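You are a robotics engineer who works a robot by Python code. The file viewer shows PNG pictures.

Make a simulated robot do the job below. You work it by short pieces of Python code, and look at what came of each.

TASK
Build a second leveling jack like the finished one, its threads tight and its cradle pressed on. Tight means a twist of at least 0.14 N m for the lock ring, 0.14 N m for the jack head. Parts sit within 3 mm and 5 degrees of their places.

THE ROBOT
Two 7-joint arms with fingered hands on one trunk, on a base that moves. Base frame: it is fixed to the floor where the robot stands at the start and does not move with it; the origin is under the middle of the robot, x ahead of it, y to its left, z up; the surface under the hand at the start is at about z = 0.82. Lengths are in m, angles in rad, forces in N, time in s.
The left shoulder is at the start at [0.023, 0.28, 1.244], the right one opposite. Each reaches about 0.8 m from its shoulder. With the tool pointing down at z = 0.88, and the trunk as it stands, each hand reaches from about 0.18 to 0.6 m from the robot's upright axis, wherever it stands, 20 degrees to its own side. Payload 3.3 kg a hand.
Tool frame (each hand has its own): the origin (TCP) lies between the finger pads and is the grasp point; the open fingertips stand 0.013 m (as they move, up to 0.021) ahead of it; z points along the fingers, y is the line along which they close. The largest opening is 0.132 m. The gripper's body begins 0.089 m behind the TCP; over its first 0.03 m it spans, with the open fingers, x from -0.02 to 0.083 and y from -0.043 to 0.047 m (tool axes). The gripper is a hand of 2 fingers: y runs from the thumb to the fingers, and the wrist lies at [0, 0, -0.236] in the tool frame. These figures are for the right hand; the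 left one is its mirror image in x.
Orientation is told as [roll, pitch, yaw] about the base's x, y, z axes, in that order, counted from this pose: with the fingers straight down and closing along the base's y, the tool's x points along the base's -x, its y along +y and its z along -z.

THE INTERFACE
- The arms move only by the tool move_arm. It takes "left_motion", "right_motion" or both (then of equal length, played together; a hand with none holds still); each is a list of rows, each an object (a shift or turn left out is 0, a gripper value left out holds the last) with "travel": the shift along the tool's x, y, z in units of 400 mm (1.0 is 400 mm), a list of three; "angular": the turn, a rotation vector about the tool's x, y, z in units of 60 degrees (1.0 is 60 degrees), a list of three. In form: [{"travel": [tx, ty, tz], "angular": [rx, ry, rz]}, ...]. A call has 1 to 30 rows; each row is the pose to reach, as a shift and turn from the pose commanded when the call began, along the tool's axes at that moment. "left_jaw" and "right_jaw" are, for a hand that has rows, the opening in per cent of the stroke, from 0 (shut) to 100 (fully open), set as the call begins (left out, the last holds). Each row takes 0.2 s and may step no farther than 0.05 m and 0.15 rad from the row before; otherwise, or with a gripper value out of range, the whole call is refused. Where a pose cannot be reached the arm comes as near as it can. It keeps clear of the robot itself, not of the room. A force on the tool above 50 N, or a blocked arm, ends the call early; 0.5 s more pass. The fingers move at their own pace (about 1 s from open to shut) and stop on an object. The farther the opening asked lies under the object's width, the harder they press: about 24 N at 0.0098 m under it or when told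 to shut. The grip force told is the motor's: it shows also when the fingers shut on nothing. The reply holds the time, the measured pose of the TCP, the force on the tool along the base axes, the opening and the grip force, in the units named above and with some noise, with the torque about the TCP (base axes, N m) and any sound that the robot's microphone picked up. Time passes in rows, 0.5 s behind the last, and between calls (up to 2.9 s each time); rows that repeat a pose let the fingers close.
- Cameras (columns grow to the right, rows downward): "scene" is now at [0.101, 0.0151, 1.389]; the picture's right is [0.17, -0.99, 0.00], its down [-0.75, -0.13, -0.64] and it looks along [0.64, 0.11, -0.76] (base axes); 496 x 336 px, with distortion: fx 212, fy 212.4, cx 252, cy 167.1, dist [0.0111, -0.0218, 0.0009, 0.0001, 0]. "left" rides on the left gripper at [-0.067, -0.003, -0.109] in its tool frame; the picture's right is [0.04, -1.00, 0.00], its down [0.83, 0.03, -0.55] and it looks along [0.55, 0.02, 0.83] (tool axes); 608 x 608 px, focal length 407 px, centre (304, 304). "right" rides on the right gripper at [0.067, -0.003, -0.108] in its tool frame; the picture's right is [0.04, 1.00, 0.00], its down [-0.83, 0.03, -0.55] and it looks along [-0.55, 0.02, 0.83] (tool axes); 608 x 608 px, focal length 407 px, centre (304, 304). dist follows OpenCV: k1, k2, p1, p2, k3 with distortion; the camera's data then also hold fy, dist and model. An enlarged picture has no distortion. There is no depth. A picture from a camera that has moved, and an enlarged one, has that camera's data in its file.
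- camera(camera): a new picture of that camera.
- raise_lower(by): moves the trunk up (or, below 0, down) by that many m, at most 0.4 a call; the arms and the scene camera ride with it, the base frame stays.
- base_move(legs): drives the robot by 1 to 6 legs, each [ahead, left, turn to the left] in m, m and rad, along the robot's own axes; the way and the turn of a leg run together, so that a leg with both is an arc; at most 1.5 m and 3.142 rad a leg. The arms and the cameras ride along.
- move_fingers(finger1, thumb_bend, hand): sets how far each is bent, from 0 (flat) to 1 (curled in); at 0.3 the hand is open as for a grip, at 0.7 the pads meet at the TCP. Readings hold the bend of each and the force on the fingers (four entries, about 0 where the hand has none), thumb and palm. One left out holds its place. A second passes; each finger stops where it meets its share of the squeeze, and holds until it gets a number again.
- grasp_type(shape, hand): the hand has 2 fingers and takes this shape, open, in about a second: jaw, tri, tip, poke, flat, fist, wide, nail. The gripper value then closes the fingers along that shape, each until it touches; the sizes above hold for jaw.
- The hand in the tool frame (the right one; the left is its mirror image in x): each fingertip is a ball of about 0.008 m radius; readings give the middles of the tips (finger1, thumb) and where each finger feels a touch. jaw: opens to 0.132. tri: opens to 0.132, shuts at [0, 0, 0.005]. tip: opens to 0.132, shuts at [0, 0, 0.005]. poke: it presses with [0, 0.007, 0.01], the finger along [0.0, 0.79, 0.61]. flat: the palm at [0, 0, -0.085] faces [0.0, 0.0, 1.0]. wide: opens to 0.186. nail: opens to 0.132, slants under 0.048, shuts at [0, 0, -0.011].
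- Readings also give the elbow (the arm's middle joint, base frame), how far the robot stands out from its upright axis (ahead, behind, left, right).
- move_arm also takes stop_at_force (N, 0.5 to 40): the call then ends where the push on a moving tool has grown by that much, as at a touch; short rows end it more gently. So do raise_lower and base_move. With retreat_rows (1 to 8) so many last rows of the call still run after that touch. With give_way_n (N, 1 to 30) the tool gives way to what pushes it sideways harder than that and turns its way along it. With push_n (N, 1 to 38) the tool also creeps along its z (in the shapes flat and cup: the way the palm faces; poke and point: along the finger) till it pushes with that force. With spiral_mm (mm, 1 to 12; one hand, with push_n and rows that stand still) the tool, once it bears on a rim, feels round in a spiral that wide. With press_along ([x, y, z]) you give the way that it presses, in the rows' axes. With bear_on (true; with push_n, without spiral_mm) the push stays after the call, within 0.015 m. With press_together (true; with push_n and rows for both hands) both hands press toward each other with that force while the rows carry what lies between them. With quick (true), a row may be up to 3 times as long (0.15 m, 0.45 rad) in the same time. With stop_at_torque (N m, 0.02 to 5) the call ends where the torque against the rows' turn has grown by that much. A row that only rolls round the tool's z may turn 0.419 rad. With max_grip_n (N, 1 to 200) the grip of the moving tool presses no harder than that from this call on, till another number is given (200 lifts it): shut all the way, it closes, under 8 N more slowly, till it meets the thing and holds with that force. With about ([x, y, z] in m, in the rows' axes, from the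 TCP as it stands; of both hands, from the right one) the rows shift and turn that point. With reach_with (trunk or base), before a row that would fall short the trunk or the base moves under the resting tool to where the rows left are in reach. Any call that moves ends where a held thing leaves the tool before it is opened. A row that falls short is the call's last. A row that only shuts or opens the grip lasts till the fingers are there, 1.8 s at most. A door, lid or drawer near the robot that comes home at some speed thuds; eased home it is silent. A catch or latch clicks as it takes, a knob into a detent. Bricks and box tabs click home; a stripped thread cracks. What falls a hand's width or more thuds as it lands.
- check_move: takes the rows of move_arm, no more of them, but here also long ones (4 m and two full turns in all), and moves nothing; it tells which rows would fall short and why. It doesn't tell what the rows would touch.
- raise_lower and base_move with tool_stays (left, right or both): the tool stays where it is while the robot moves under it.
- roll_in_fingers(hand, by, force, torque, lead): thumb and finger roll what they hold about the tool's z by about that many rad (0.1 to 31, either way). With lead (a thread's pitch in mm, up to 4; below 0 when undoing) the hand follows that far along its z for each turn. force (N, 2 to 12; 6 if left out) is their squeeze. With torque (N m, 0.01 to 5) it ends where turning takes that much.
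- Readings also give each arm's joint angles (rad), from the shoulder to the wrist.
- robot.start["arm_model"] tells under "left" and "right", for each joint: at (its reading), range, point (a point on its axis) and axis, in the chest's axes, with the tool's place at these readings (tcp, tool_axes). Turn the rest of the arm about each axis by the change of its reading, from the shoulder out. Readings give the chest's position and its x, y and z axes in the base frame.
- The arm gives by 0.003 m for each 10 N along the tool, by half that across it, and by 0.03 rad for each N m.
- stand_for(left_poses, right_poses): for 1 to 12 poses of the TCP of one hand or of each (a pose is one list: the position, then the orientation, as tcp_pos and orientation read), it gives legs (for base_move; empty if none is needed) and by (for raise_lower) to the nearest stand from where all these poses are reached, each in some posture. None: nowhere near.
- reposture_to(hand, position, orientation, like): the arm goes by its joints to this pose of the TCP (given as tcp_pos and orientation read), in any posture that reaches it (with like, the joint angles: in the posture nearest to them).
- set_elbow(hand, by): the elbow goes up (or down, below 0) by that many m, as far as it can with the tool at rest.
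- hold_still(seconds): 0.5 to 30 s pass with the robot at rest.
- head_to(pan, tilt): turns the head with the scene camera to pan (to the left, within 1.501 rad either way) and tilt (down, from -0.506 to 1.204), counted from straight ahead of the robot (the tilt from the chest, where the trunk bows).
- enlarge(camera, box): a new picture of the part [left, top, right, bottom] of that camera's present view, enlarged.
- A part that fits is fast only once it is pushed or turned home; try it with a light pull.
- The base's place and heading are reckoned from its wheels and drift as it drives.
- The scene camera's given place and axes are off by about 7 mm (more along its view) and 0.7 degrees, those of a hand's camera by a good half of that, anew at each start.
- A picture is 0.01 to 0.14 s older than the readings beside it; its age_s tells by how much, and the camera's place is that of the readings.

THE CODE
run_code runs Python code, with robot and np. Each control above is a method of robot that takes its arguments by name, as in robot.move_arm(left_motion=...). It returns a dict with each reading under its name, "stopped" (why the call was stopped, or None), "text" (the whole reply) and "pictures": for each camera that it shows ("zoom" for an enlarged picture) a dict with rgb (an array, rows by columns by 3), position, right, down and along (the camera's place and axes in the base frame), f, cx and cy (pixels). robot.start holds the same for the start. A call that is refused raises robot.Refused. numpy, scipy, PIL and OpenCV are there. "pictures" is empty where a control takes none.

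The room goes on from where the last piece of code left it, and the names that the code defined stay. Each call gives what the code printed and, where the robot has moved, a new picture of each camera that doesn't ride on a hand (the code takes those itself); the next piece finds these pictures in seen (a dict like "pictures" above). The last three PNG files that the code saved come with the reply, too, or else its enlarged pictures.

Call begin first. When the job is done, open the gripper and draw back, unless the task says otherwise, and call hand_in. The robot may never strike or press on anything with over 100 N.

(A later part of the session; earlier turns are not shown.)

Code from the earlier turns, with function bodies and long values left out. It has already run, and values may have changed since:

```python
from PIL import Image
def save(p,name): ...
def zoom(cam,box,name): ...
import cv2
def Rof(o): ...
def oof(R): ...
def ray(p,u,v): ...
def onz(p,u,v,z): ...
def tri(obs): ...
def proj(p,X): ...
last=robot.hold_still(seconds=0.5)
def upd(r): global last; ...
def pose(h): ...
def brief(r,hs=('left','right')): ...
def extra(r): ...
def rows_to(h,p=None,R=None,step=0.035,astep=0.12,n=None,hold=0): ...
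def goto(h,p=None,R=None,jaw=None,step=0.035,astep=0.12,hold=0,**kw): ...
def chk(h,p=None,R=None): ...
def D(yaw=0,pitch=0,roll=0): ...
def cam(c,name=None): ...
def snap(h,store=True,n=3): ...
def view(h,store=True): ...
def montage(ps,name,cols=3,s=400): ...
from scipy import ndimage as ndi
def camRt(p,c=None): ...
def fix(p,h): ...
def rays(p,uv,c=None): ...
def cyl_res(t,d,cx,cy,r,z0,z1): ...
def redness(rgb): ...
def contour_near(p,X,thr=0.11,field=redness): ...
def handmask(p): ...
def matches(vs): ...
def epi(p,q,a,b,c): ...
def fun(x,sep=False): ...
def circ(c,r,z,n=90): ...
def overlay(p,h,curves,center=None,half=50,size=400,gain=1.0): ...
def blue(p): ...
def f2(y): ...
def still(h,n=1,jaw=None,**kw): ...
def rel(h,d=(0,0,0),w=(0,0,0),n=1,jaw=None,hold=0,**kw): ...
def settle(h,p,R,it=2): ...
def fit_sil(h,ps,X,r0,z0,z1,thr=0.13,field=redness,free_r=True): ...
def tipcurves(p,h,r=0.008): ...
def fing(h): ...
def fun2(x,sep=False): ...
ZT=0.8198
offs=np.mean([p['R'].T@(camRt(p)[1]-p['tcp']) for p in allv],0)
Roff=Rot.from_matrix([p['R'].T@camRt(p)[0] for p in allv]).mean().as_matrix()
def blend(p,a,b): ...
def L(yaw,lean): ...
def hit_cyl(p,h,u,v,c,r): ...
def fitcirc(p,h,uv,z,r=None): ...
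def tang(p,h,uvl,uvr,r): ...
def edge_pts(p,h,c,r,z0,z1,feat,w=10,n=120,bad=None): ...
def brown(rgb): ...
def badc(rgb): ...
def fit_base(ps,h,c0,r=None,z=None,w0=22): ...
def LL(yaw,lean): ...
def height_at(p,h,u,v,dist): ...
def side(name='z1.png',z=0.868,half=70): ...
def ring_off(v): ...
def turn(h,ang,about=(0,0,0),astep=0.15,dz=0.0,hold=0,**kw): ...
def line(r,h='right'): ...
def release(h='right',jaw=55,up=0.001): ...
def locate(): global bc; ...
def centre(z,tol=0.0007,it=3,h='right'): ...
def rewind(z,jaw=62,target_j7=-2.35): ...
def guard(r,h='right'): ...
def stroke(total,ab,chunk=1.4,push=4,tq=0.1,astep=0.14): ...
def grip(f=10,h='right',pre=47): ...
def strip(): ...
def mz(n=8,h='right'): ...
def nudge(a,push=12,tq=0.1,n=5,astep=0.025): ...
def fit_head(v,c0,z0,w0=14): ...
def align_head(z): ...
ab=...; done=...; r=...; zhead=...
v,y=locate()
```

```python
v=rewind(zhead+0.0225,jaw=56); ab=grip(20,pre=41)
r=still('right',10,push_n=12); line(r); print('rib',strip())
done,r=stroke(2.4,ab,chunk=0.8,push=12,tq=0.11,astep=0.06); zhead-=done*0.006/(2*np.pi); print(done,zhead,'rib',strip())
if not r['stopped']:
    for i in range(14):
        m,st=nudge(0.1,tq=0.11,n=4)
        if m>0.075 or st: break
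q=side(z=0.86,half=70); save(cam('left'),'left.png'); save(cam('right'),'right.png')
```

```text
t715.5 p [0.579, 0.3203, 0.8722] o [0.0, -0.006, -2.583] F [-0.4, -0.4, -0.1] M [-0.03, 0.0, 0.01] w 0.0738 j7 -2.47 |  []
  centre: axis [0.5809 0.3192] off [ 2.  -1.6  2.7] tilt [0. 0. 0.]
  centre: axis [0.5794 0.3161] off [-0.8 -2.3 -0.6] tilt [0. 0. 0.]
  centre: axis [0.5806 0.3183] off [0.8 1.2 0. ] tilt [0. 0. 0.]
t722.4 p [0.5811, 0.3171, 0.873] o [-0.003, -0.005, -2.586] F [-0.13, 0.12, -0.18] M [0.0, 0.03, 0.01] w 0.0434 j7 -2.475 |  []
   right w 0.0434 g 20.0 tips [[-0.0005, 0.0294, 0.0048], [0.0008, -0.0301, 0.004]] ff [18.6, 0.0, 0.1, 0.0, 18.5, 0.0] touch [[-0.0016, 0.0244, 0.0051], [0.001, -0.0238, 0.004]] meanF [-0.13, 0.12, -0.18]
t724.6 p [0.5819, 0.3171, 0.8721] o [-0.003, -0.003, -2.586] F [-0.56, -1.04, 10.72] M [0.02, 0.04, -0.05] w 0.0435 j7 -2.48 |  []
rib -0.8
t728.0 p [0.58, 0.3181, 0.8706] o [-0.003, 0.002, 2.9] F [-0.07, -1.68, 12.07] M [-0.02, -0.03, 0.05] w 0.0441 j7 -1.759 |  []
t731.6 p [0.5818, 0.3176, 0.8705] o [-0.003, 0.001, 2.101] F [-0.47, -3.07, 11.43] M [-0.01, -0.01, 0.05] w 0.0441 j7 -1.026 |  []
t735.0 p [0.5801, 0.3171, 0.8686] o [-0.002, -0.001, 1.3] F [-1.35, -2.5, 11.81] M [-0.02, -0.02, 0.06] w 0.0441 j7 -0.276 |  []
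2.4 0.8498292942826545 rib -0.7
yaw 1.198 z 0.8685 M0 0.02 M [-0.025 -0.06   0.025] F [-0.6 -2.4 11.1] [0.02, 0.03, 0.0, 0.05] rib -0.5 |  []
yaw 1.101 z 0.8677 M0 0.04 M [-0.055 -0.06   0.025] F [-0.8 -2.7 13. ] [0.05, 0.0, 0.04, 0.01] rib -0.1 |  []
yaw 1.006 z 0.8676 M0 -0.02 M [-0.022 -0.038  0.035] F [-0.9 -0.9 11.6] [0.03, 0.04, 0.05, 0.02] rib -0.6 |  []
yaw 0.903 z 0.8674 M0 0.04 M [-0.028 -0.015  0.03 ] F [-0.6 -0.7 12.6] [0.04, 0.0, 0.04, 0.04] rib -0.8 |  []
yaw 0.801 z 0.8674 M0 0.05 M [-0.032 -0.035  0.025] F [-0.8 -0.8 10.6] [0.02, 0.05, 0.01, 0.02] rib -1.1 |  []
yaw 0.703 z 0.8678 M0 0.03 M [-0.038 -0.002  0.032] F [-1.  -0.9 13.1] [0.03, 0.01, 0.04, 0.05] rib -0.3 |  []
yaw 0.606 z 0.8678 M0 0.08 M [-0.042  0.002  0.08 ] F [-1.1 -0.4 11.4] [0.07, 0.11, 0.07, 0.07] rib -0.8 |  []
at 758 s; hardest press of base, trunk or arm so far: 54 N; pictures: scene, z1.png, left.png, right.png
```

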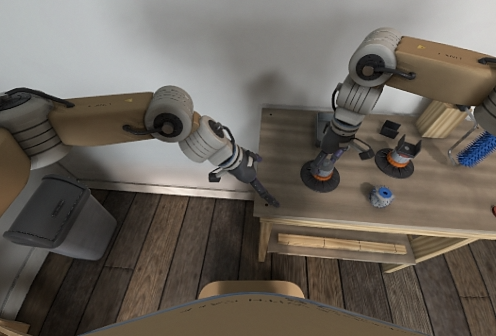

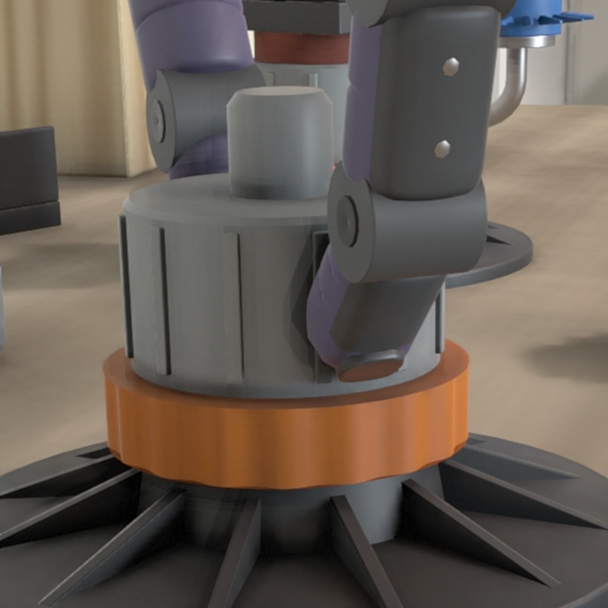

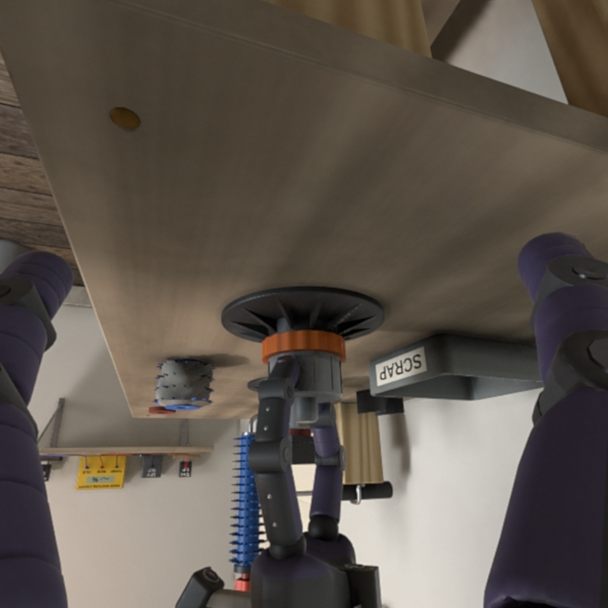

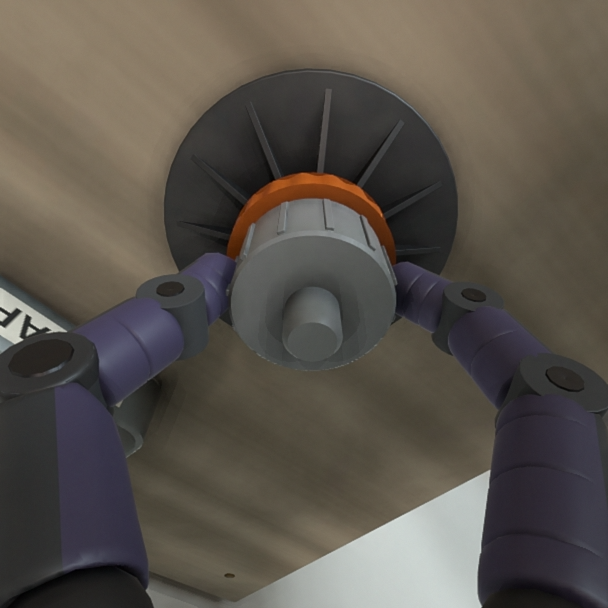

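```python
r=still('right',3,jaw=54); r=rel('right',[0,0,0.006],n=2); r=turn('right',-1.45,astep=0.25)
v=centre(0.8735); ab=grip(26,pre=41)
r=still('right',12,push_n=22); line(r); fing('right'); print(mz(5),strip())
q=side('z2.png',z=0.86,half=70)
for i in range(9):
    m,st=nudge(0.035,push=22,tq=0.25,n=6,astep=0.0175)
    if m>0.2 or st: break
fing('right'); q=side(z=0.86,half=70)
```

```text
centre: axis [0.5816 0.3183] off [ 1.5 -0.6  3.6] tilt [0. 0. 0.]
  centre: axis [0.5824 0.3188] off [0.5 0.9 0.5] tilt [0. 0. 0.]
  centre: axis [0.5807 0.319 ] off [-1.5  0.5  1.5] tilt [0. 0. 0.]
t770.1 p [0.58, 0.3193, 0.8745] o [0.006, -0.002, 2.05] F [-0.04, 0.03, 0.09] M [-0.01, 0.03, 0.02] w 0.0442 j7 -0.902 |  []
   right w 0.0442 g 24.4 tips [[0.0004, 0.0297, 0.0046], [0.0002, -0.03, 0.0038]] ff [22.0, 0.1, 0.0, 0.1, 22.1, 0.1] touch [[-0.0006, 0.0249, 0.0056], [0.0008, -0.0249, 0.004]] meanF [-0.04, 0.03, 0.09]
t772.7 p [0.5811, 0.3202, 0.8707] o [0.004, 0.0, 2.05] F [-1.65, -1.8, 19.21] M [-0.02, 0.03, 0.04] w 0.0457 j7 -0.911 |  []
   right w 0.0457 g 24.4 tips [[0.0002, 0.0291, 0.0044], [-0.0001, -0.0289, 0.0044]] ff [26.5, 0.0, 0.1, 0.0, 23.7, 0.0] touch [[-0.0007, 0.0263, 0.0035], [0.0013, -0.0237, 0.0037]] meanF [-1.65, -1.8, 19.21]
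(array([-0.03 ,  0.05 ,  0.042]), array([-2. , -1.8, 21.1]), [0.06, 0.05, 0.04, 0.02, 0.04]) -3.4
yaw 2.014 z 0.8704 M0 0.1 M [-0.04   0.072  0.093] F [-2.2 -2.1 23. ] [0.11, 0.1, 0.1, 0.07, 0.09, 0.09] rib -4.3 |  []
yaw 1.979 z 0.871 M0 0.14 M [-0.013  0.042  0.108] F [ 0.6 -2.2 21.2] [0.12, 0.12, 0.13, 0.1, 0.09, 0.09] rib -3.4 |  []
yaw 1.949 z 0.8709 M0 0.13 M [-0.02   0.037  0.125] F [-0.1 -1.3 22.2] [0.14, 0.12, 0.11, 0.16, 0.11, 0.11] rib -4.0 |  []
yaw 1.918 z 0.8706 M0 0.14 M [-0.025  0.022  0.14 ] F [ 0.  -1.4 22.4] [0.17, 0.13, 0.16, 0.11, 0.12, 0.15] rib -3.8 |  []
yaw 1.88 z 0.8707 M0 0.17 M [-0.022  0.032  0.137] F [-0.  -0.8 20.4] [0.14, 0.17, 0.13, 0.12, 0.15, 0.11] rib -4.1 |  []
yaw 1.849 z 0.8704 M0 0.18 M [-0.015  0.02   0.157] F [ 0.2 -0.8 22.3] [0.15, 0.16, 0.17, 0.18, 0.19, 0.09] rib -4.2 |  []
yaw 1.81 z 0.8705 M0 0.17 M [-0.007  0.038  0.165] F [-0.4 -0.6 22.3] [0.17, 0.17, 0.21, 0.17, 0.14, 0.13] rib -5.1 |  []
yaw 1.773 z 0.8702 M0 0.17 M [-0.012  0.035  0.187] F [-1.5 -1.5 22.5] [0.22, 0.18, 0.16, 0.21, 0.17, 0.18] rib -5.4 |  []
yaw 1.739 z 0.8701 M0 0.15 M [-0.002  0.008  0.21 ] F [ 0.1 -1.3 22.6] [0.19, 0.26, 0.23, 0.17, 0.23, 0.18] rib -5.7 |  []
   right w 0.0463 g 23.8 tips [[0.0002, 0.0291, 0.0044], [0.0008, -0.0292, 0.0045]] ff [26.6, 0.0, 0.1, 0.1, 26.4, 0.1] touch [[-0.0007, 0.0258, 0.0038], [0.002, -0.0237, 0.0028]] meanF [0.17, -1.33, 22.11]
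at 810 s; hardest press of base, trunk or arm so far: 54 N; pictures: scene, z2.png, z1.png
```

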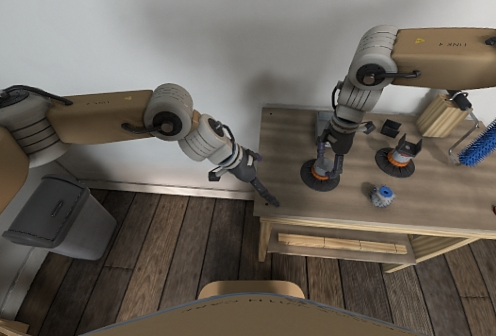

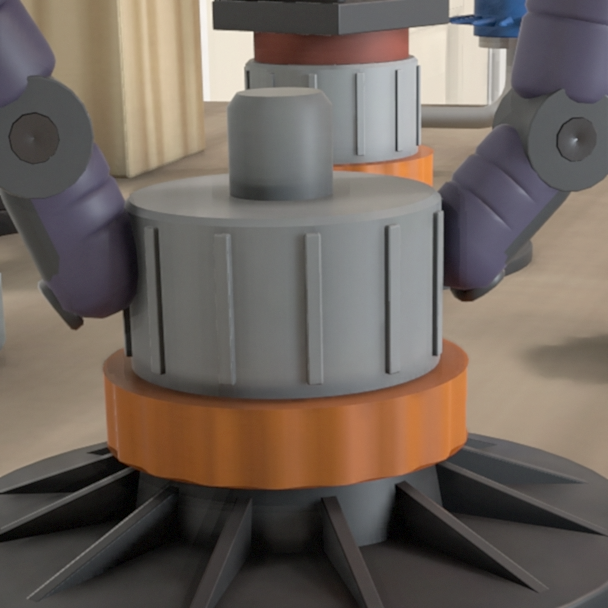

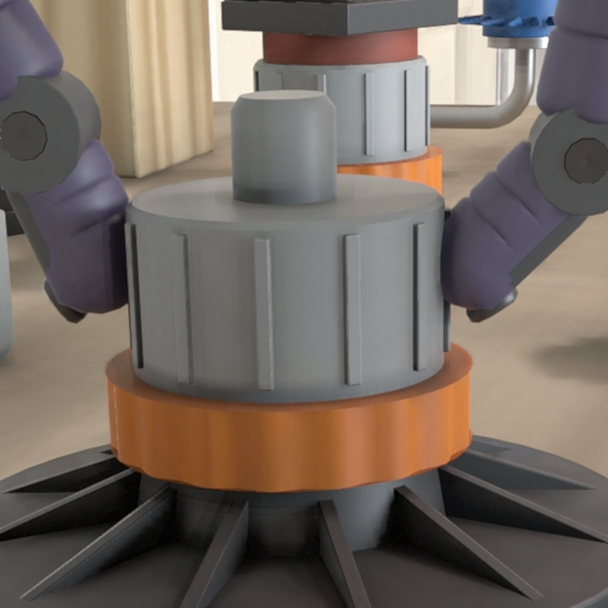

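```python
m,st=nudge(0.03,push=22,tq=0.25,n=8,astep=0.015)
r=still('right',3,jaw=56); line(r)
r=rel('right',[0,0,0.06],n=6); line(r)
q=side(z=0.86,half=70)
```

```text
yaw 1.713 z 0.8701 M0 0.23 M [-0.006  0.003  0.197] F [ 0.8 -1.  22.4] [0.23, 0.2, 0.16, 0.18, 0.2, 0.21, 0.19, 0.21] rib -6.6 |  []
t817.6 p [0.5833, 0.3205, 0.8731] o [0.0, -0.004, 1.713] F [0.04, 0.16, -0.03] M [0.0, 0.0, -0.01] w 0.0727 j7 -0.595 |  []
t819.3 p [0.5811, 0.3198, 0.9219] o [-0.001, -0.005, 1.704] F [0.1, -0.5, -0.8] M [-0.01, -0.01, -0.02] w 0.0727 j7 -0.567 |  []
at 819 s; hardest press of base, trunk or arm so far: 54 N; pictures: scene, z1.png
```

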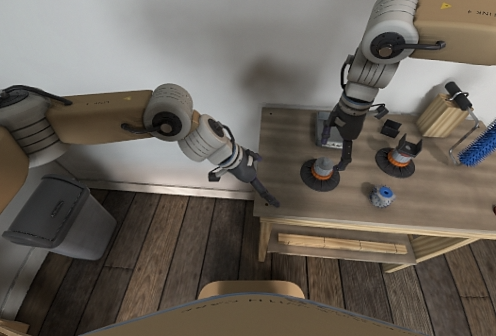

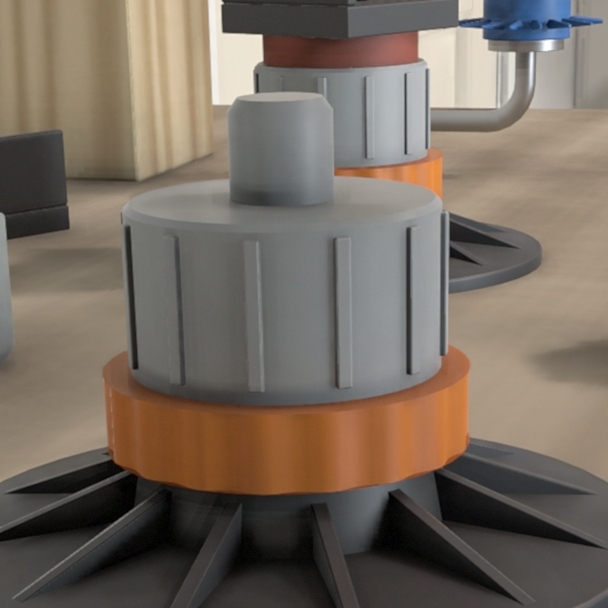

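```python
r=goto('left',[0.50,0.58,0.95],LL(-1.1,0.5)); r=goto('left',[0.48,0.72,1.0],LL(-0.6,0.2)); line(r,'left')
r=goto('right',[0.55,0.28,0.98],D(1.0)); r=goto('right',[0.45,0.15,0.99],D(0.2)); line(r); print(r['right_joint angles'],r['right_elbow'])
r=upd(robot.base_move(legs=[[-0.03,0,0],[0,-0.22,0]])); brief(r); print(r['robot x, y, heading'])
v=view('right',False); save(v,'right.png')
```

```text
t822.0 p [0.4799, 0.7193, 1.0019] o [0.006, 0.201, 2.547] F [-0.1, 1.3, -0.7] M [0.0, -0.01, -0.03] w 0.1315 j7 1.073 |  []
t825.5 p [0.4493, 0.1474, 0.9904] o [-0.005, 0.005, 0.201] F [0.5, 0.2, -0.3] M [0.0, 0.0, 0.0] w 0.0727 j7 0.852 |  []
[2.41, 0.984, -2.229, 2.152, -1.393, 0.375, 0.852] [0.2936, 0.0121, 1.3196]
t 828.0 stopped: None
  left p [0.4499, 0.4976, 1.0022] o [0.003, 0.196, 2.543] F [0.6, 0.1, -0.4] M [0.01, -0.02, 0.02] w 0.1315 g 0.0
  right p [0.418, -0.0718, 0.9914] o [-0.003, 0.004, 0.199] F [-1.1, 0.7, 0.1] M [0.0, -0.01, -0.01] w 0.0727 g 0.0
[0.1042, 0.3057, -0.004]
at 829 s; hardest press of base, trunk or arm so far: 54 N; pictures: scene, right.png
```

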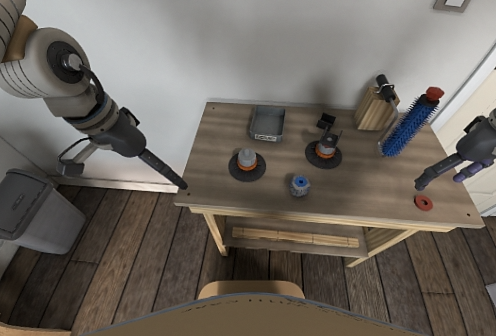

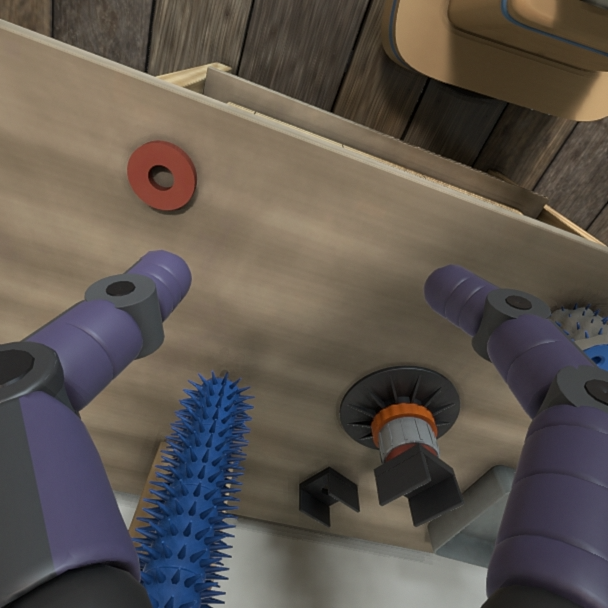

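```python
wc=onz(fix(v,'right'),162,177,0.825)[:2]; y,e=fit_sil('right',[v],np.r_[wc,0.823],0.0223,ZT,ZT+0.007,thr=0.11); print(y,e); wc=y[:2].copy()
upd(robot.grasp_type(shape='nail',hand='right'))
r=goto('right',np.r_[wc,0.87],D(0.2),jaw=39,step=0.02); line(r); fing('right'); print(r['right_joint angles'])
def wfit(z0=None):
    v=view('right',False); z0=ZT-0.0005 if z0 is None else z0
    y,e=fit_sil('right',[v],np.r_[wc,z0+0.003],0.0223,z0,z0+0.007,thr=0.11)
    Rc,t=camRt(v); Rt=Rc@Roff.T; tp=t-Rt@offs
    print(y,e,'off cam',(y[:2]-tp[:2])*1000,'off tcp',(y[:2]-v['tcp'][:2])*1000,v['tcp'],oof(v['R'])); return v,y,tp
v,y,tp=wfit(); r=rel('right',np.r_[y[:2]-tp[:2],0.835-v['tcp'][2]],n=5,hold=1)
v,y,tp=wfit(); fing('right')
save(overlay(v,'right',[circ(y,0.0223,ZT+0.0065)]+tipcurves(v,'right'),v['tcp'],half=200,size=800,gain=1.4),'m.png')
```

```text
[ 0.4526 -0.1627  0.0224] 0.14499471924370005
t831.6 p [0.4518, -0.1631, 0.8675] o [-0.001, 0.004, 0.2] F [-0.5, 0.7, -0.3] M [0.02, 0.01, -0.02] w 0.0522 j7 0.384 |  []
   right w 0.0522 g 0.1 tips [[0.0008, 0.0307, -0.0094], [-0.0007, -0.0351, -0.0038]] ff [0.0, 0.0, 0.0, 0.1, 0.0, 0.1] touch None meanF None
[2.011, 1.107, -2.29, 1.74, -1.204, 0.122, 0.384]
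[ 0.4531 -0.1616  0.0222] 0.1152682151932885 off cam [0.6412 0.0647] off tcp [1.1746 1.5164] [ 0.4519 -0.1631  0.8676] [-0.001  0.004  0.2  ]
[ 0.4522 -0.1625  0.0223] 0.09289665589176134 off cam [-0.3994  0.123 ] off tcp [ 0.0657 -0.3353] [ 0.4521 -0.1622  0.8375] [-0.001  0.004  0.2  ]
   right w 0.0516 g 0.0 tips [[-0.0004, 0.034, -0.0077], [0.0005, -0.034, -0.0087]] ff [0.0, 0.0, 0.0, 0.0, 0.0, 0.0] touch None meanF [-0.08, -0.2, 0.02]
at 834 s; hardest press of base, trunk or arm so far: 54 N; pictures: scene, m.png
```

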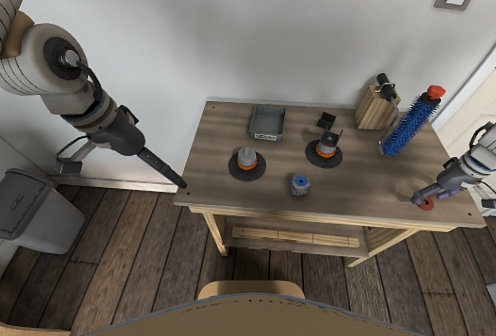

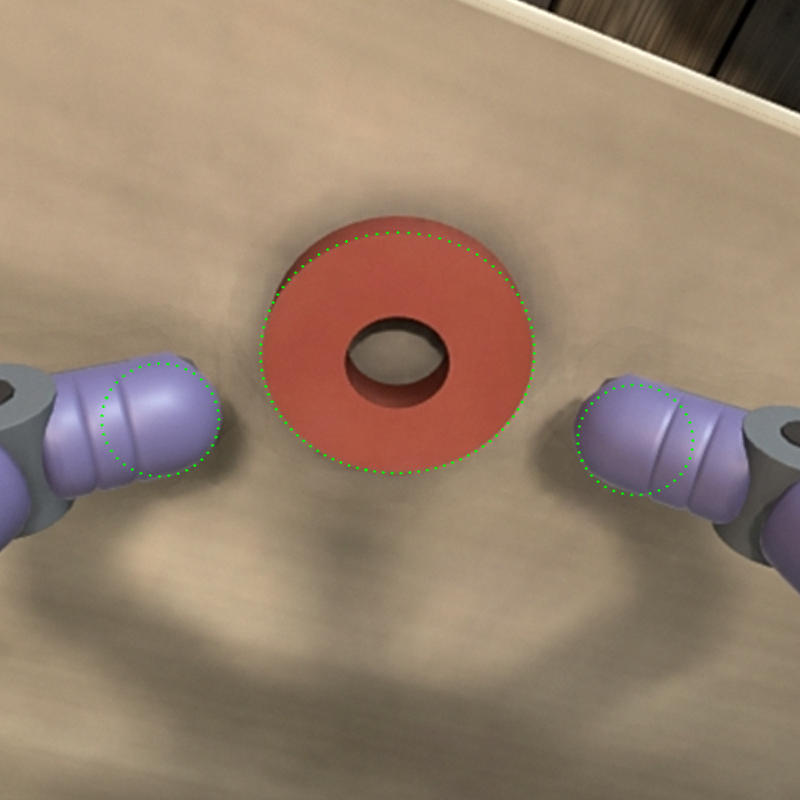

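```python
r=rel('right',[0,0,-0.022],n=22,stop_at_force=3); line(r); fing('right')
r=still('right',8,push_n=3); line(r); fing('right')
v,y,tp=wfit(); o1=overlay(v,'right',tipcurves(v,'right'),v['tcp'],half=200,size=600,gain=1.4)
r=still('right',8,jaw=0,max_grip_n=6,push_n=3); line(r); fing('right')
v,y,tp=wfit(); o2=overlay(v,'right',tipcurves(v,'right'),v['tcp'],half=200,size=600,gain=1.4); fing('right')
montage([o1,o2],'m.png',2,600)
```

```text
t838.7 p [0.4536, -0.162, 0.8203] o [-0.001, 0.004, 0.2] F [-0.2, 0.9, 0.7] M [0.02, -0.01, -0.01] w 0.0517 j7 0.349 | stopped in row 20 (right hand): the force on the tool changed by as much as was asked; the []
   right w 0.0517 g 0.1 tips [[0.0003, 0.0333, -0.0087], [0.0005, -0.034, -0.0087]] ff [0.3, 0.1, 0.1, 0.1, 0.0, 0.0] touch [[-0.0021, 0.0312, 0.0001], None] meanF None
t840.7 p [0.4525, -0.1635, 0.8205] o [-0.001, 0.002, 0.2] F [0.07, 0.14, 3.07] M [-0.01, -0.02, -0.03] w 0.0512 j7 0.347 |  []
   right w 0.0512 g 0.0 tips [[0.0, 0.0345, -0.0079], [0.0005, -0.034, -0.0087]] ff [2.8, 0.0, 0.1, 0.0, 3.0, 0.0] touch [[-0.0003, 0.0321, -0.0004], [-0.0006, -0.0296, 0.0004]] meanF [0.07, 0.14, 3.07]
[ 0.4535 -0.1631  0.0222] 0.0682256790330623 off cam [-0.4088  0.3825] off tcp [1.0287 0.5276] [ 0.4525 -0.1636  0.8205] [-0.001  0.002  0.2  ]
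t843.1 p [0.453, -0.1631, 0.8184] o [-0.001, 0.004, 0.2] F [0.21, -0.43, 1.54] M [0.04, -0.03, 0.0] w 0.0387 j7 0.346 |  []
   right w 0.0387 g 6.0 tips [[0.0008, 0.0271, -0.0103], [0.0, -0.0274, -0.0106]] ff [5.5, 0.1, 0.0, 0.0, 6.4, 0.0] touch [[-0.0018, 0.022, -0.0101], [0.0008, -0.0209, -0.0101]] meanF [0.21, -0.43, 1.54]
[ 0.4539 -0.1616  0.0223] 0.13264328494845373 off cam [0.1473 0.3592] off tcp [0.8977 1.507 ] [ 0.453  -0.1631  0.8184] [-0.001  0.004  0.2  ]
   right w 0.0387 g 5.8 tips [[0.0008, 0.0271, -0.0103], [0.0, -0.0274, -0.0106]] ff [5.3, 0.1, 0.0, 0.0, 6.4, 0.1] touch [[-0.0011, 0.0214, -0.0109], [0.0004, -0.0205, -0.0094]] meanF [-0.02, -0.74, 1.96]
at 844 s; hardest press of base, trunk or arm so far: 54 N; pictures: scene, m.png
```

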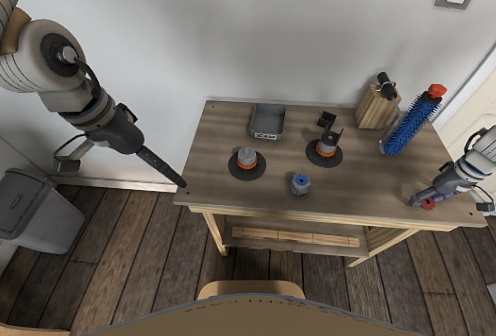

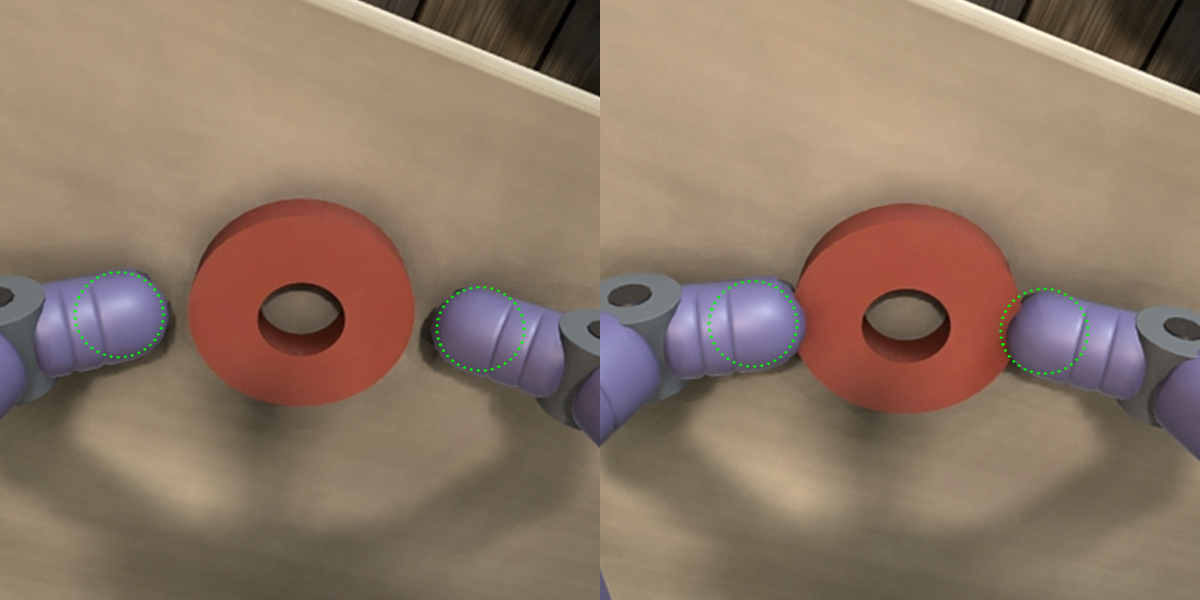

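```python
w_ref=v
def cmp(a,b,name='m.png',thr=0.11):
    A=(redness(a['rgb'])>thr); B=(redness(b['rgb'])>thr); im=np.zeros((608,608,3),np.uint8); im[...,0]=A*255; im[...,1]=B*255
    Image.fromarray(np.hstack([cv2.resize(im[190:440,180:430],(600,600),interpolation=cv2.INTER_NEAREST),cv2.resize(b['rgb'][190:440,180:430],(600,600),interpolation=cv2.INTER_CUBIC)])).save(name)
r=rel('right',[0,0,0.008],n=3); line(r); fing('right')
v=view('right',False); fing('right'); cmp(w_ref,v)
```

```text
t844.6 p [0.4531, -0.1619, 0.8246] o [-0.001, 0.002, 0.2] F [0.0, -1.3, -0.4] M [0.0, 0.02, -0.01] w 0.0387 j7 0.351 |  []
   right w 0.0387 g 6.4 tips [[0.0008, 0.0271, -0.0103], [0.0, -0.0274, -0.0106]] ff [4.8, 0.1, 0.0, 0.1, 4.7, 0.0] touch [[-0.001, 0.0222, -0.0095], [0.001, -0.0209, -0.0085]] meanF None
   right w 0.0387 g 5.9 tips [[0.0008, 0.0271, -0.0103], [0.0, -0.0274, -0.0106]] ff [4.7, 0.1, 0.1, 0.0, 4.6, 0.0] touch [[-0.0012, 0.0221, -0.0092], [0.0008, -0.0209, -0.0093]] meanF [0.06, -0.32, -0.07]
at 845 s; hardest press of base, trunk or arm so far: 54 N; pictures: scene, m.png
```

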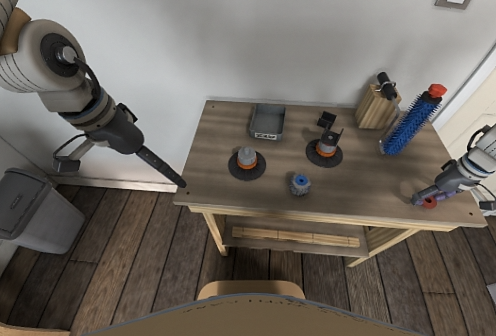

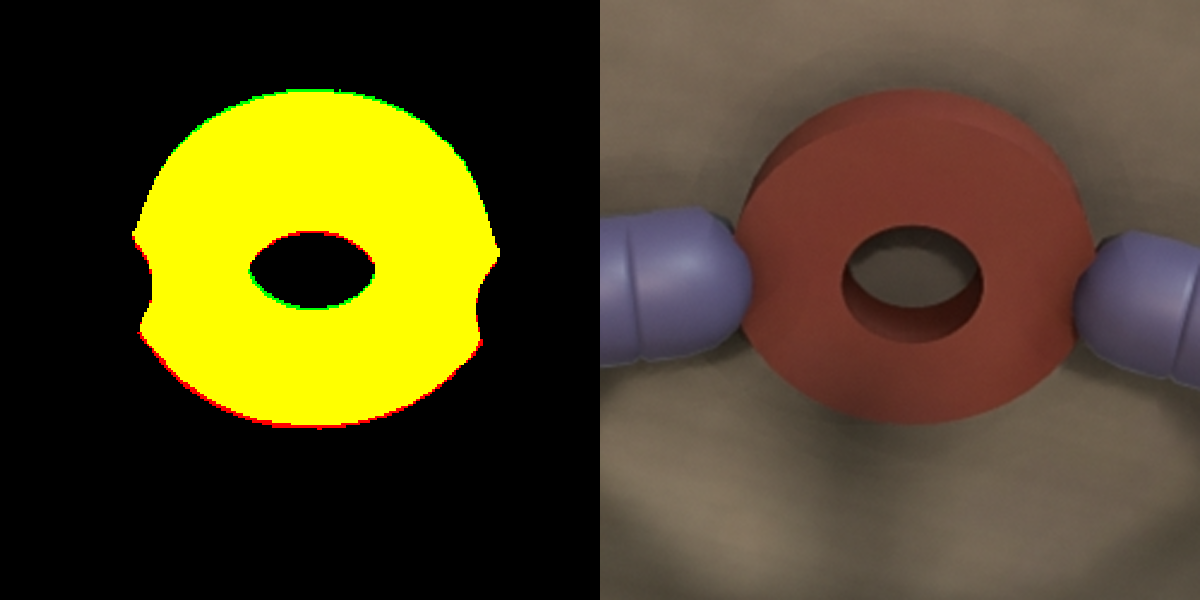

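```python
w_ref2=v
def cen(p,thr=0.11):
    m=(redness(p['rgb'])>thr); l,n=ndi.label(m); k=l[270,305] or l[250,305]; m=l==k; return np.round(np.array(ndi.center_of_mass(m))[::-1],2),int(m.sum())
print(cen(w_ref),cen(w_ref2))
for i in range(3):
    upd(robot.hold_still(seconds=3)); v=view('right',False); print(cen(v)); fing('right')
cmp(w_ref2,v)
```

```text
(array([310.32, 297.91]), 15473) (array([310.47, 296.57]), 15384)
(array([311.34, 296.17]), 15346)
   right w 0.0381 g 6.1 tips [[-0.0003, 0.0273, -0.0106], [0.0, -0.0264, -0.0128]] ff [4.6, 0.0, 0.0, 0.0, 4.5, 0.0] touch [[-0.0008, 0.0221, -0.0092], [0.0012, -0.0207, -0.0092]] meanF [0.08, -0.09, -0.5]
(array([311.38, 296.17]), 15354)
   right w 0.0381 g 5.8 tips [[-0.0003, 0.0273, -0.0106], [0.0, -0.0264, -0.0128]] ff [4.6, 0.0, 0.1, 0.0, 4.5, 0.1] touch [[-0.0014, 0.0224, -0.0094], [0.001, -0.0213, -0.0096]] meanF [-0.1, -0.16, -0.09]
(array([309.94, 296.6 ]), 15400)
   right w 0.0381 g 6.6 tips [[-0.0003, 0.0265, -0.011], [-0.0001, -0.0279, -0.0112]] ff [4.8, 0.0, 0.0, 0.0, 4.7, 0.1] touch [[-0.0014, 0.0212, -0.0102], [0.0007, -0.022, -0.0087]] meanF [0.0, -0.21, -0.19]
at 856 s; hardest press of base, trunk or arm so far: 54 N; pictures: scene, m.png
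```

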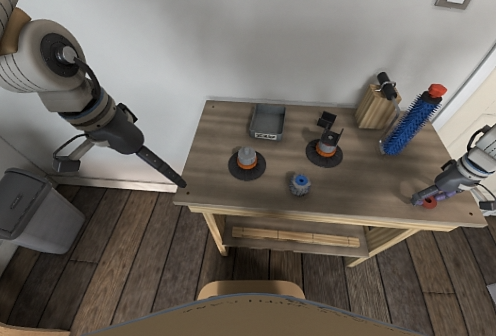

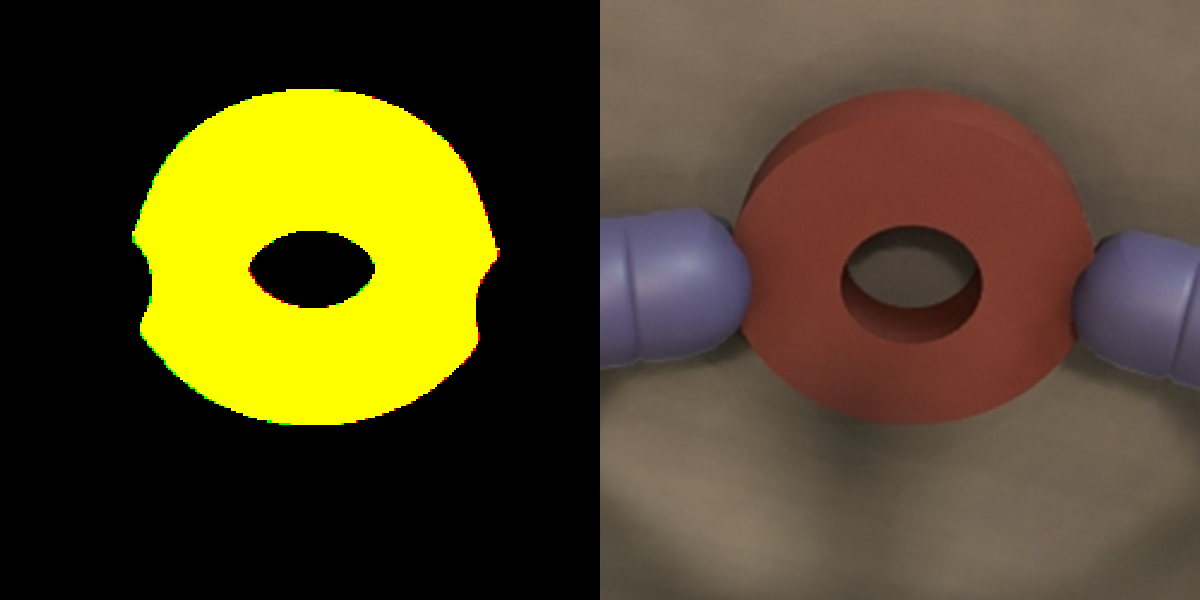

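```python
r=rel('right',[0,0,0.04],n=5)
r=goto('right',[0.47,-0.03,0.935],D(0.2),step=0.015); line(r); fing('right')
r=upd(robot.base_move(legs=[[0,0.22,0],[0.03,0,0]])); brief(r); print(r['robot x, y, heading']); fing('right')
r=goto('right',[0.578,0.318,0.935],D(0.27),step=0.015); line(r); print(r['right_joint angles'])
v=view('right',False); print(cen(v)); y,e,n=fit_base([v],'right',[0.578,0.318]); print(y,e,n); bc=y[:2].copy(); save(v,'right.png')
```

```text
t861.2 p [0.4707, -0.0295, 0.9336] o [0.005, -0.007, 0.199] F [-0.6, 0.7, -0.2] M [0.01, -0.01, -0.01] w 0.0381 j7 0.881 |  []
   right w 0.0381 g 6.2 tips [[-0.0003, 0.0265, -0.011], [-0.0001, -0.0279, -0.0112]] ff [4.5, 0.0, 0.1, 0.0, 4.5, 0.1] touch [[-0.0008, 0.0214, -0.0101], [0.0013, -0.0222, -0.0086]] meanF None
t 863.8 stopped: None
  left p [0.4839, 0.7191, 0.9996] o [0.004, 0.195, 2.54] F [0.2, 0.2, -0.2] M [0.0, 0.0, 0.0] w 0.1315 g 0.1
  right p [0.5022, 0.1887, 0.9334] o [-0.002, -0.002, 0.196] F [0.1, -0.7, 0.4] M [-0.04, -0.04, -0.02] w 0.0377 g 5.7
[0.1385, 0.5306, -0.008]
   right w 0.0377 g 5.7 tips [[0.0008, 0.0266, -0.0102], [-0.0002, -0.0267, -0.0117]] ff [4.5, 0.0, 0.0, 0.0, 4.6, 0.0] touch [[-0.0011, 0.0217, -0.0083], [0.0009, -0.0209, -0.0104]] meanF None
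t866.4 p [0.5784, 0.3208, 0.9339] o [-0.004, -0.007, 0.269] F [-0.5, -0.1, 0.2] M [0.01, -0.01, 0.02] w 0.038 j7 0.887 |  []
[1.974, 0.319, -2.025, 1.508, -1.26, 0.367, 0.887]
(array([308.92, 296.72]), 14845)
[0.5828 0.3184 0.057 ] 0.11 95
at 867 s; hardest press of base, trunk or arm so far: 54 N; pictures: scene, right.png
```

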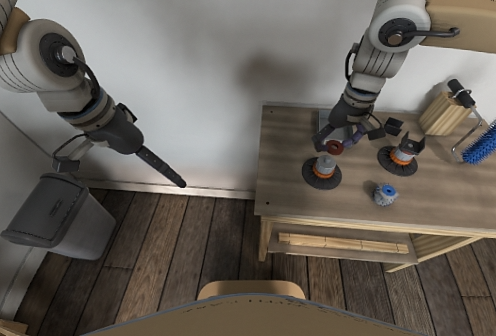

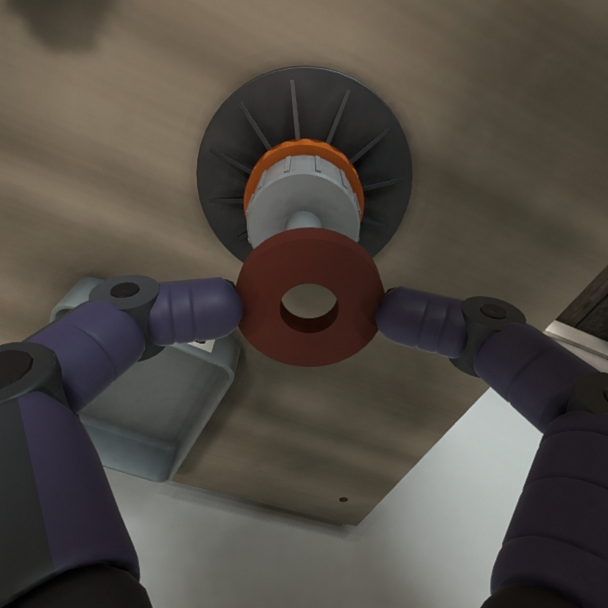

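```python
r=goto('left',[0.53,0.56,0.92],LL(-1.2,0.55)); r=goto('left',[0.54,0.49,0.875],LL(-1.3,0.6)); line(r,'left')
def align_w(z):
    v=view('right',False); y,e,n=fit_base([v],'right',bc,w0=12)
    Rc,t=camRt(v); Rt=Rc@Roff.T; tp=t-Rt@offs
    z0=tp[2]+0.0008
    m=(redness(v['rgb'])>0.11)
    # washer outline: only the half towards the bottom of the picture and its sides is free of the ring
    c=contour_near(fix(v,'right'),np.r_[tp[:2],z0+0.003],0.11)
    return v,y,tp,Rt
v,y,tp,Rt=align_w(0.90)
# washer centre in the tool frame, from the picture where it lay on the table
Rc,t=camRt(w_ref); Rt0=Rc@Roff.T; tp0=t-Rt0@offs; yw,e=fit_sil('right',[w_ref],np.r_[wc,0.823],0.0223,ZT-0.0005,ZT+0.0065,thr=0.11)
woff=Rt0.T@(np.r_[yw[:2],ZT-0.0005]-tp0); print('washer in tool',woff, cen(w_ref), cen(v))
woff[1]+=(cen(v)[0][0]-cen(w_ref)[0][0])*0.125/407
d=np.r_[y[:2]-(tp+Rt@woff)[:2],0.90-v['tcp'][2]]; print(d); r=rel('right',d,n=6,hold=1)
v,y,tp,Rt=align_w(0.90); d=np.r_[y[:2]-(tp+Rt@woff)[:2],0.8925-v['tcp'][2]]; print(y,d); r=rel('right',d,n=3,hold=1)
v,y,tp,Rt=align_w(0.90); d=np.r_[y[:2]-(tp+Rt@woff)[:2],0.8925-v['tcp'][2]]; print(y,d); line(last)
zoom('right',[205,190,415,400],'z2.png')
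q=side(z=0.885,half=60)
```

```text
t869.6 p [0.5404, 0.4901, 0.8766] o [0.0, 0.605, 1.839] F [0.4, 0.6, 0.0] M [-0.01, 0.0, -0.02] w 0.1315 j7 0.154 |  []
washer in tool [-0.0002  0.0003 -0.0007] (array([310.32, 297.91]), 15473) (array([308.89, 296.61]), 14843)
[ 0.0041 -0.0006 -0.0335]
[0.5814 0.319  0.0569] [-0.0005  0.0005 -0.0088]
[0.5812 0.3184 0.0568] [-0.     -0.0003 -0.0001]
t873.8 p [0.5807, 0.3181, 0.8926] o [-0.002, -0.003, 0.267] F [0.03, -0.14, -0.2] M [0.02, 0.01, -0.04] w 0.038 j7 0.89 |  []
at 874 s; hardest press of base, trunk or arm so far: 54 N; pictures: scene, z2.png, z1.png
```

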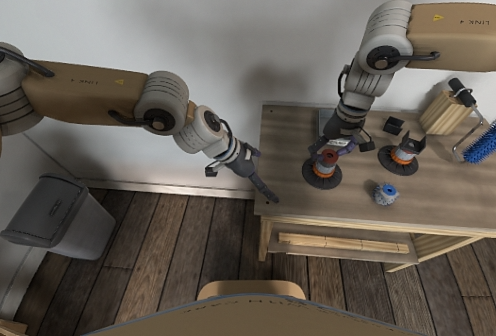

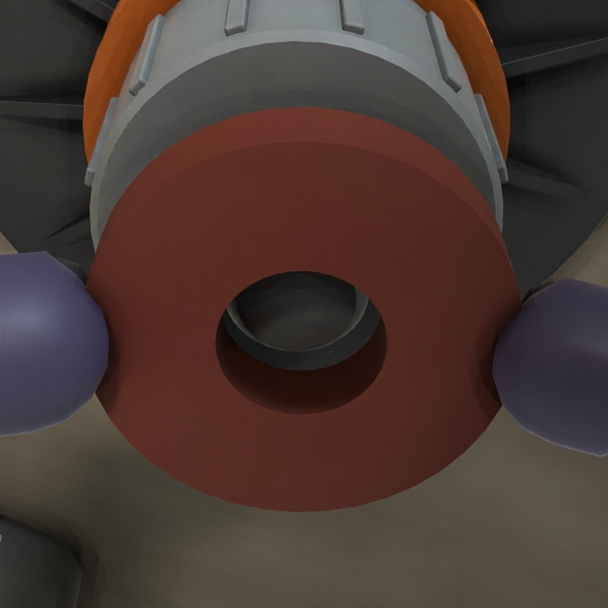

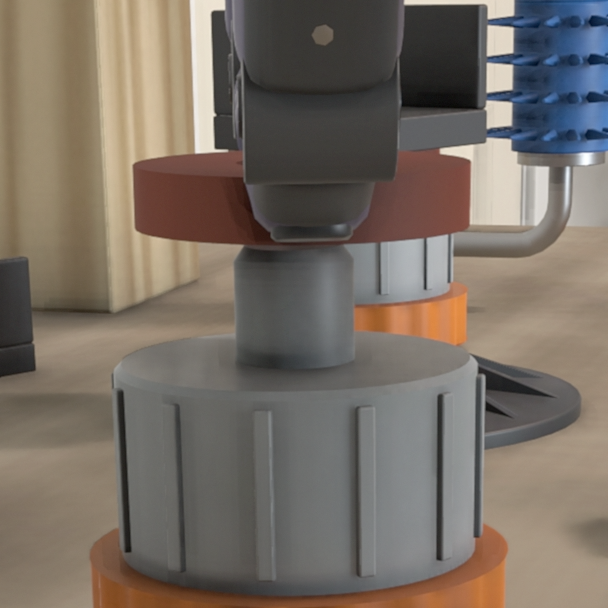

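```python
r=rel('right',np.array([0.964,0.267,0])*0.0011+np.array([0.267,-0.964,0])*0.0003+[0,0,-0.001],n=2,hold=1)
q=side('z2.png',z=0.885,half=60)
r=rel('right',[0,0,-0.020],n=28,stop_at_force=2.5); line(r); fing('right')
v=view('right',False); line(last); zoom('right',[205,190,415,400],'z3.png')
q=side(z=0.885,half=60)
```

```text
t880.6 p [0.5833, 0.3181, 0.8753] o [-0.002, -0.003, 0.267] F [0.0, -0.4, 1.2] M [-0.01, 0.01, 0.01] w 0.038 j7 0.88 | stopped in row 27 (right hand): the force on the tool changed by as much as was asked; the []
   right w 0.038 g 6.0 tips [[0.0003, 0.0265, -0.0113], [0.0001, -0.0286, -0.0115]] ff [4.7, 0.1, 0.0, 0.0, 4.6, 0.1] touch [[-0.0008, 0.0208, -0.0096], [0.0012, -0.0225, -0.0093]] meanF None
t881.2 p [0.5833, 0.3181, 0.8753] o [-0.002, -0.003, 0.267] F [0.0, 0.17, -0.02] M [-0.01, 0.02, -0.01] w 0.038 j7 0.88 |  []
at 881 s; hardest press of base, trunk or arm so far: 54 N; pictures: scene, z2.png, z3.png, z1.png
```

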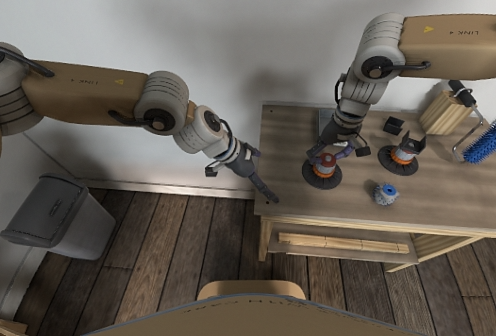

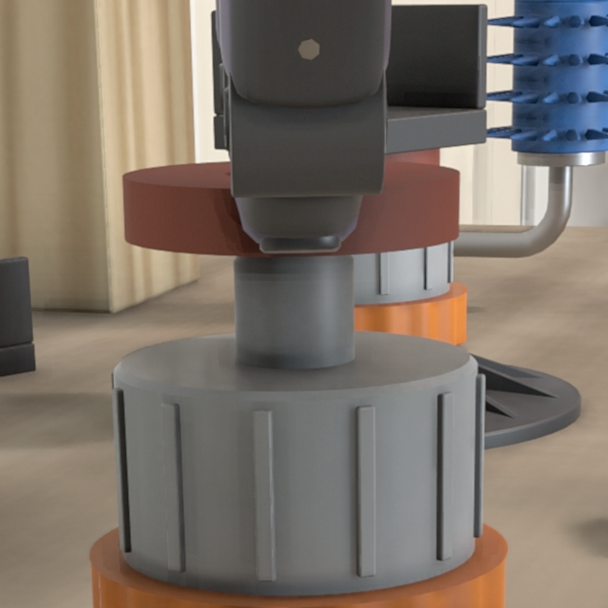

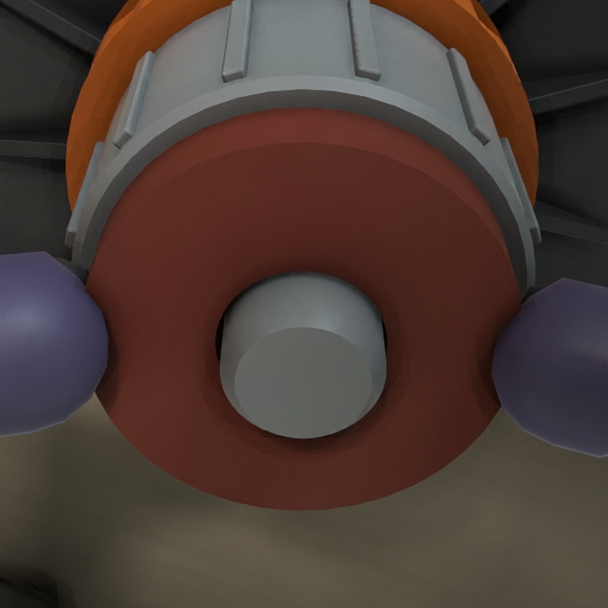

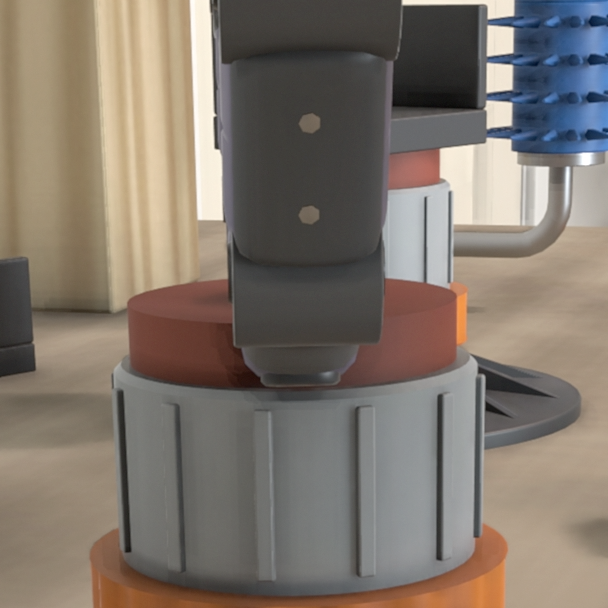

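```python
r=rel('right',[0,0,0.002],n=3,jaw=38,hold=2); line(r); fing('right')
r=rel('right',[0,0,0.06],n=6); line(r)
q=side(z=0.875,half=70)
upd(robot.grasp_type(shape='jaw',hand='right'))
r=goto('right',[0.60,0.20,1.02],L(-0.6,0.15),step=0.025); line(r); print(r['right_joint angles'],r['right_elbow'])
C1=view('right',False); save(C1,'right.png')
```

```text
t883.0 p [0.5827, 0.3181, 0.8771] o [-0.002, -0.003, 0.267] F [-0.08, 0.38, 0.36] M [0.01, -0.02, 0.02] w 0.0499 j7 0.88 |  []
   right w 0.0499 g 0.0 tips [[0.0004, 0.033, -0.01], [-0.0001, -0.0343, -0.01]] ff [0.0, 0.1, 0.0, 0.1, 0.0, 0.0] touch None meanF [-0.08, 0.38, 0.36]
t884.6 p [0.5832, 0.3195, 0.9371] o [0.0, -0.005, 0.267] F [-0.2, -0.4, 0.3] M [0.02, 0.03, -0.01] w 0.0499 j7 0.864 |  []
t887.8 p [0.6018, 0.1977, 1.0198] o [0.001, -0.151, -0.598] F [-0.7, 0.2, 0.1] M [-0.03, -0.01, 0.02] w 0.1312 j7 1.504 |  []
[2.26, 0.508, -2.201, 1.531, -1.314, 0.424, 1.504] [0.3755, 0.1227, 1.3387]
at 888 s; hardest press of base, trunk or arm so far: 54 N; pictures: scene, z1.png, right.png
```

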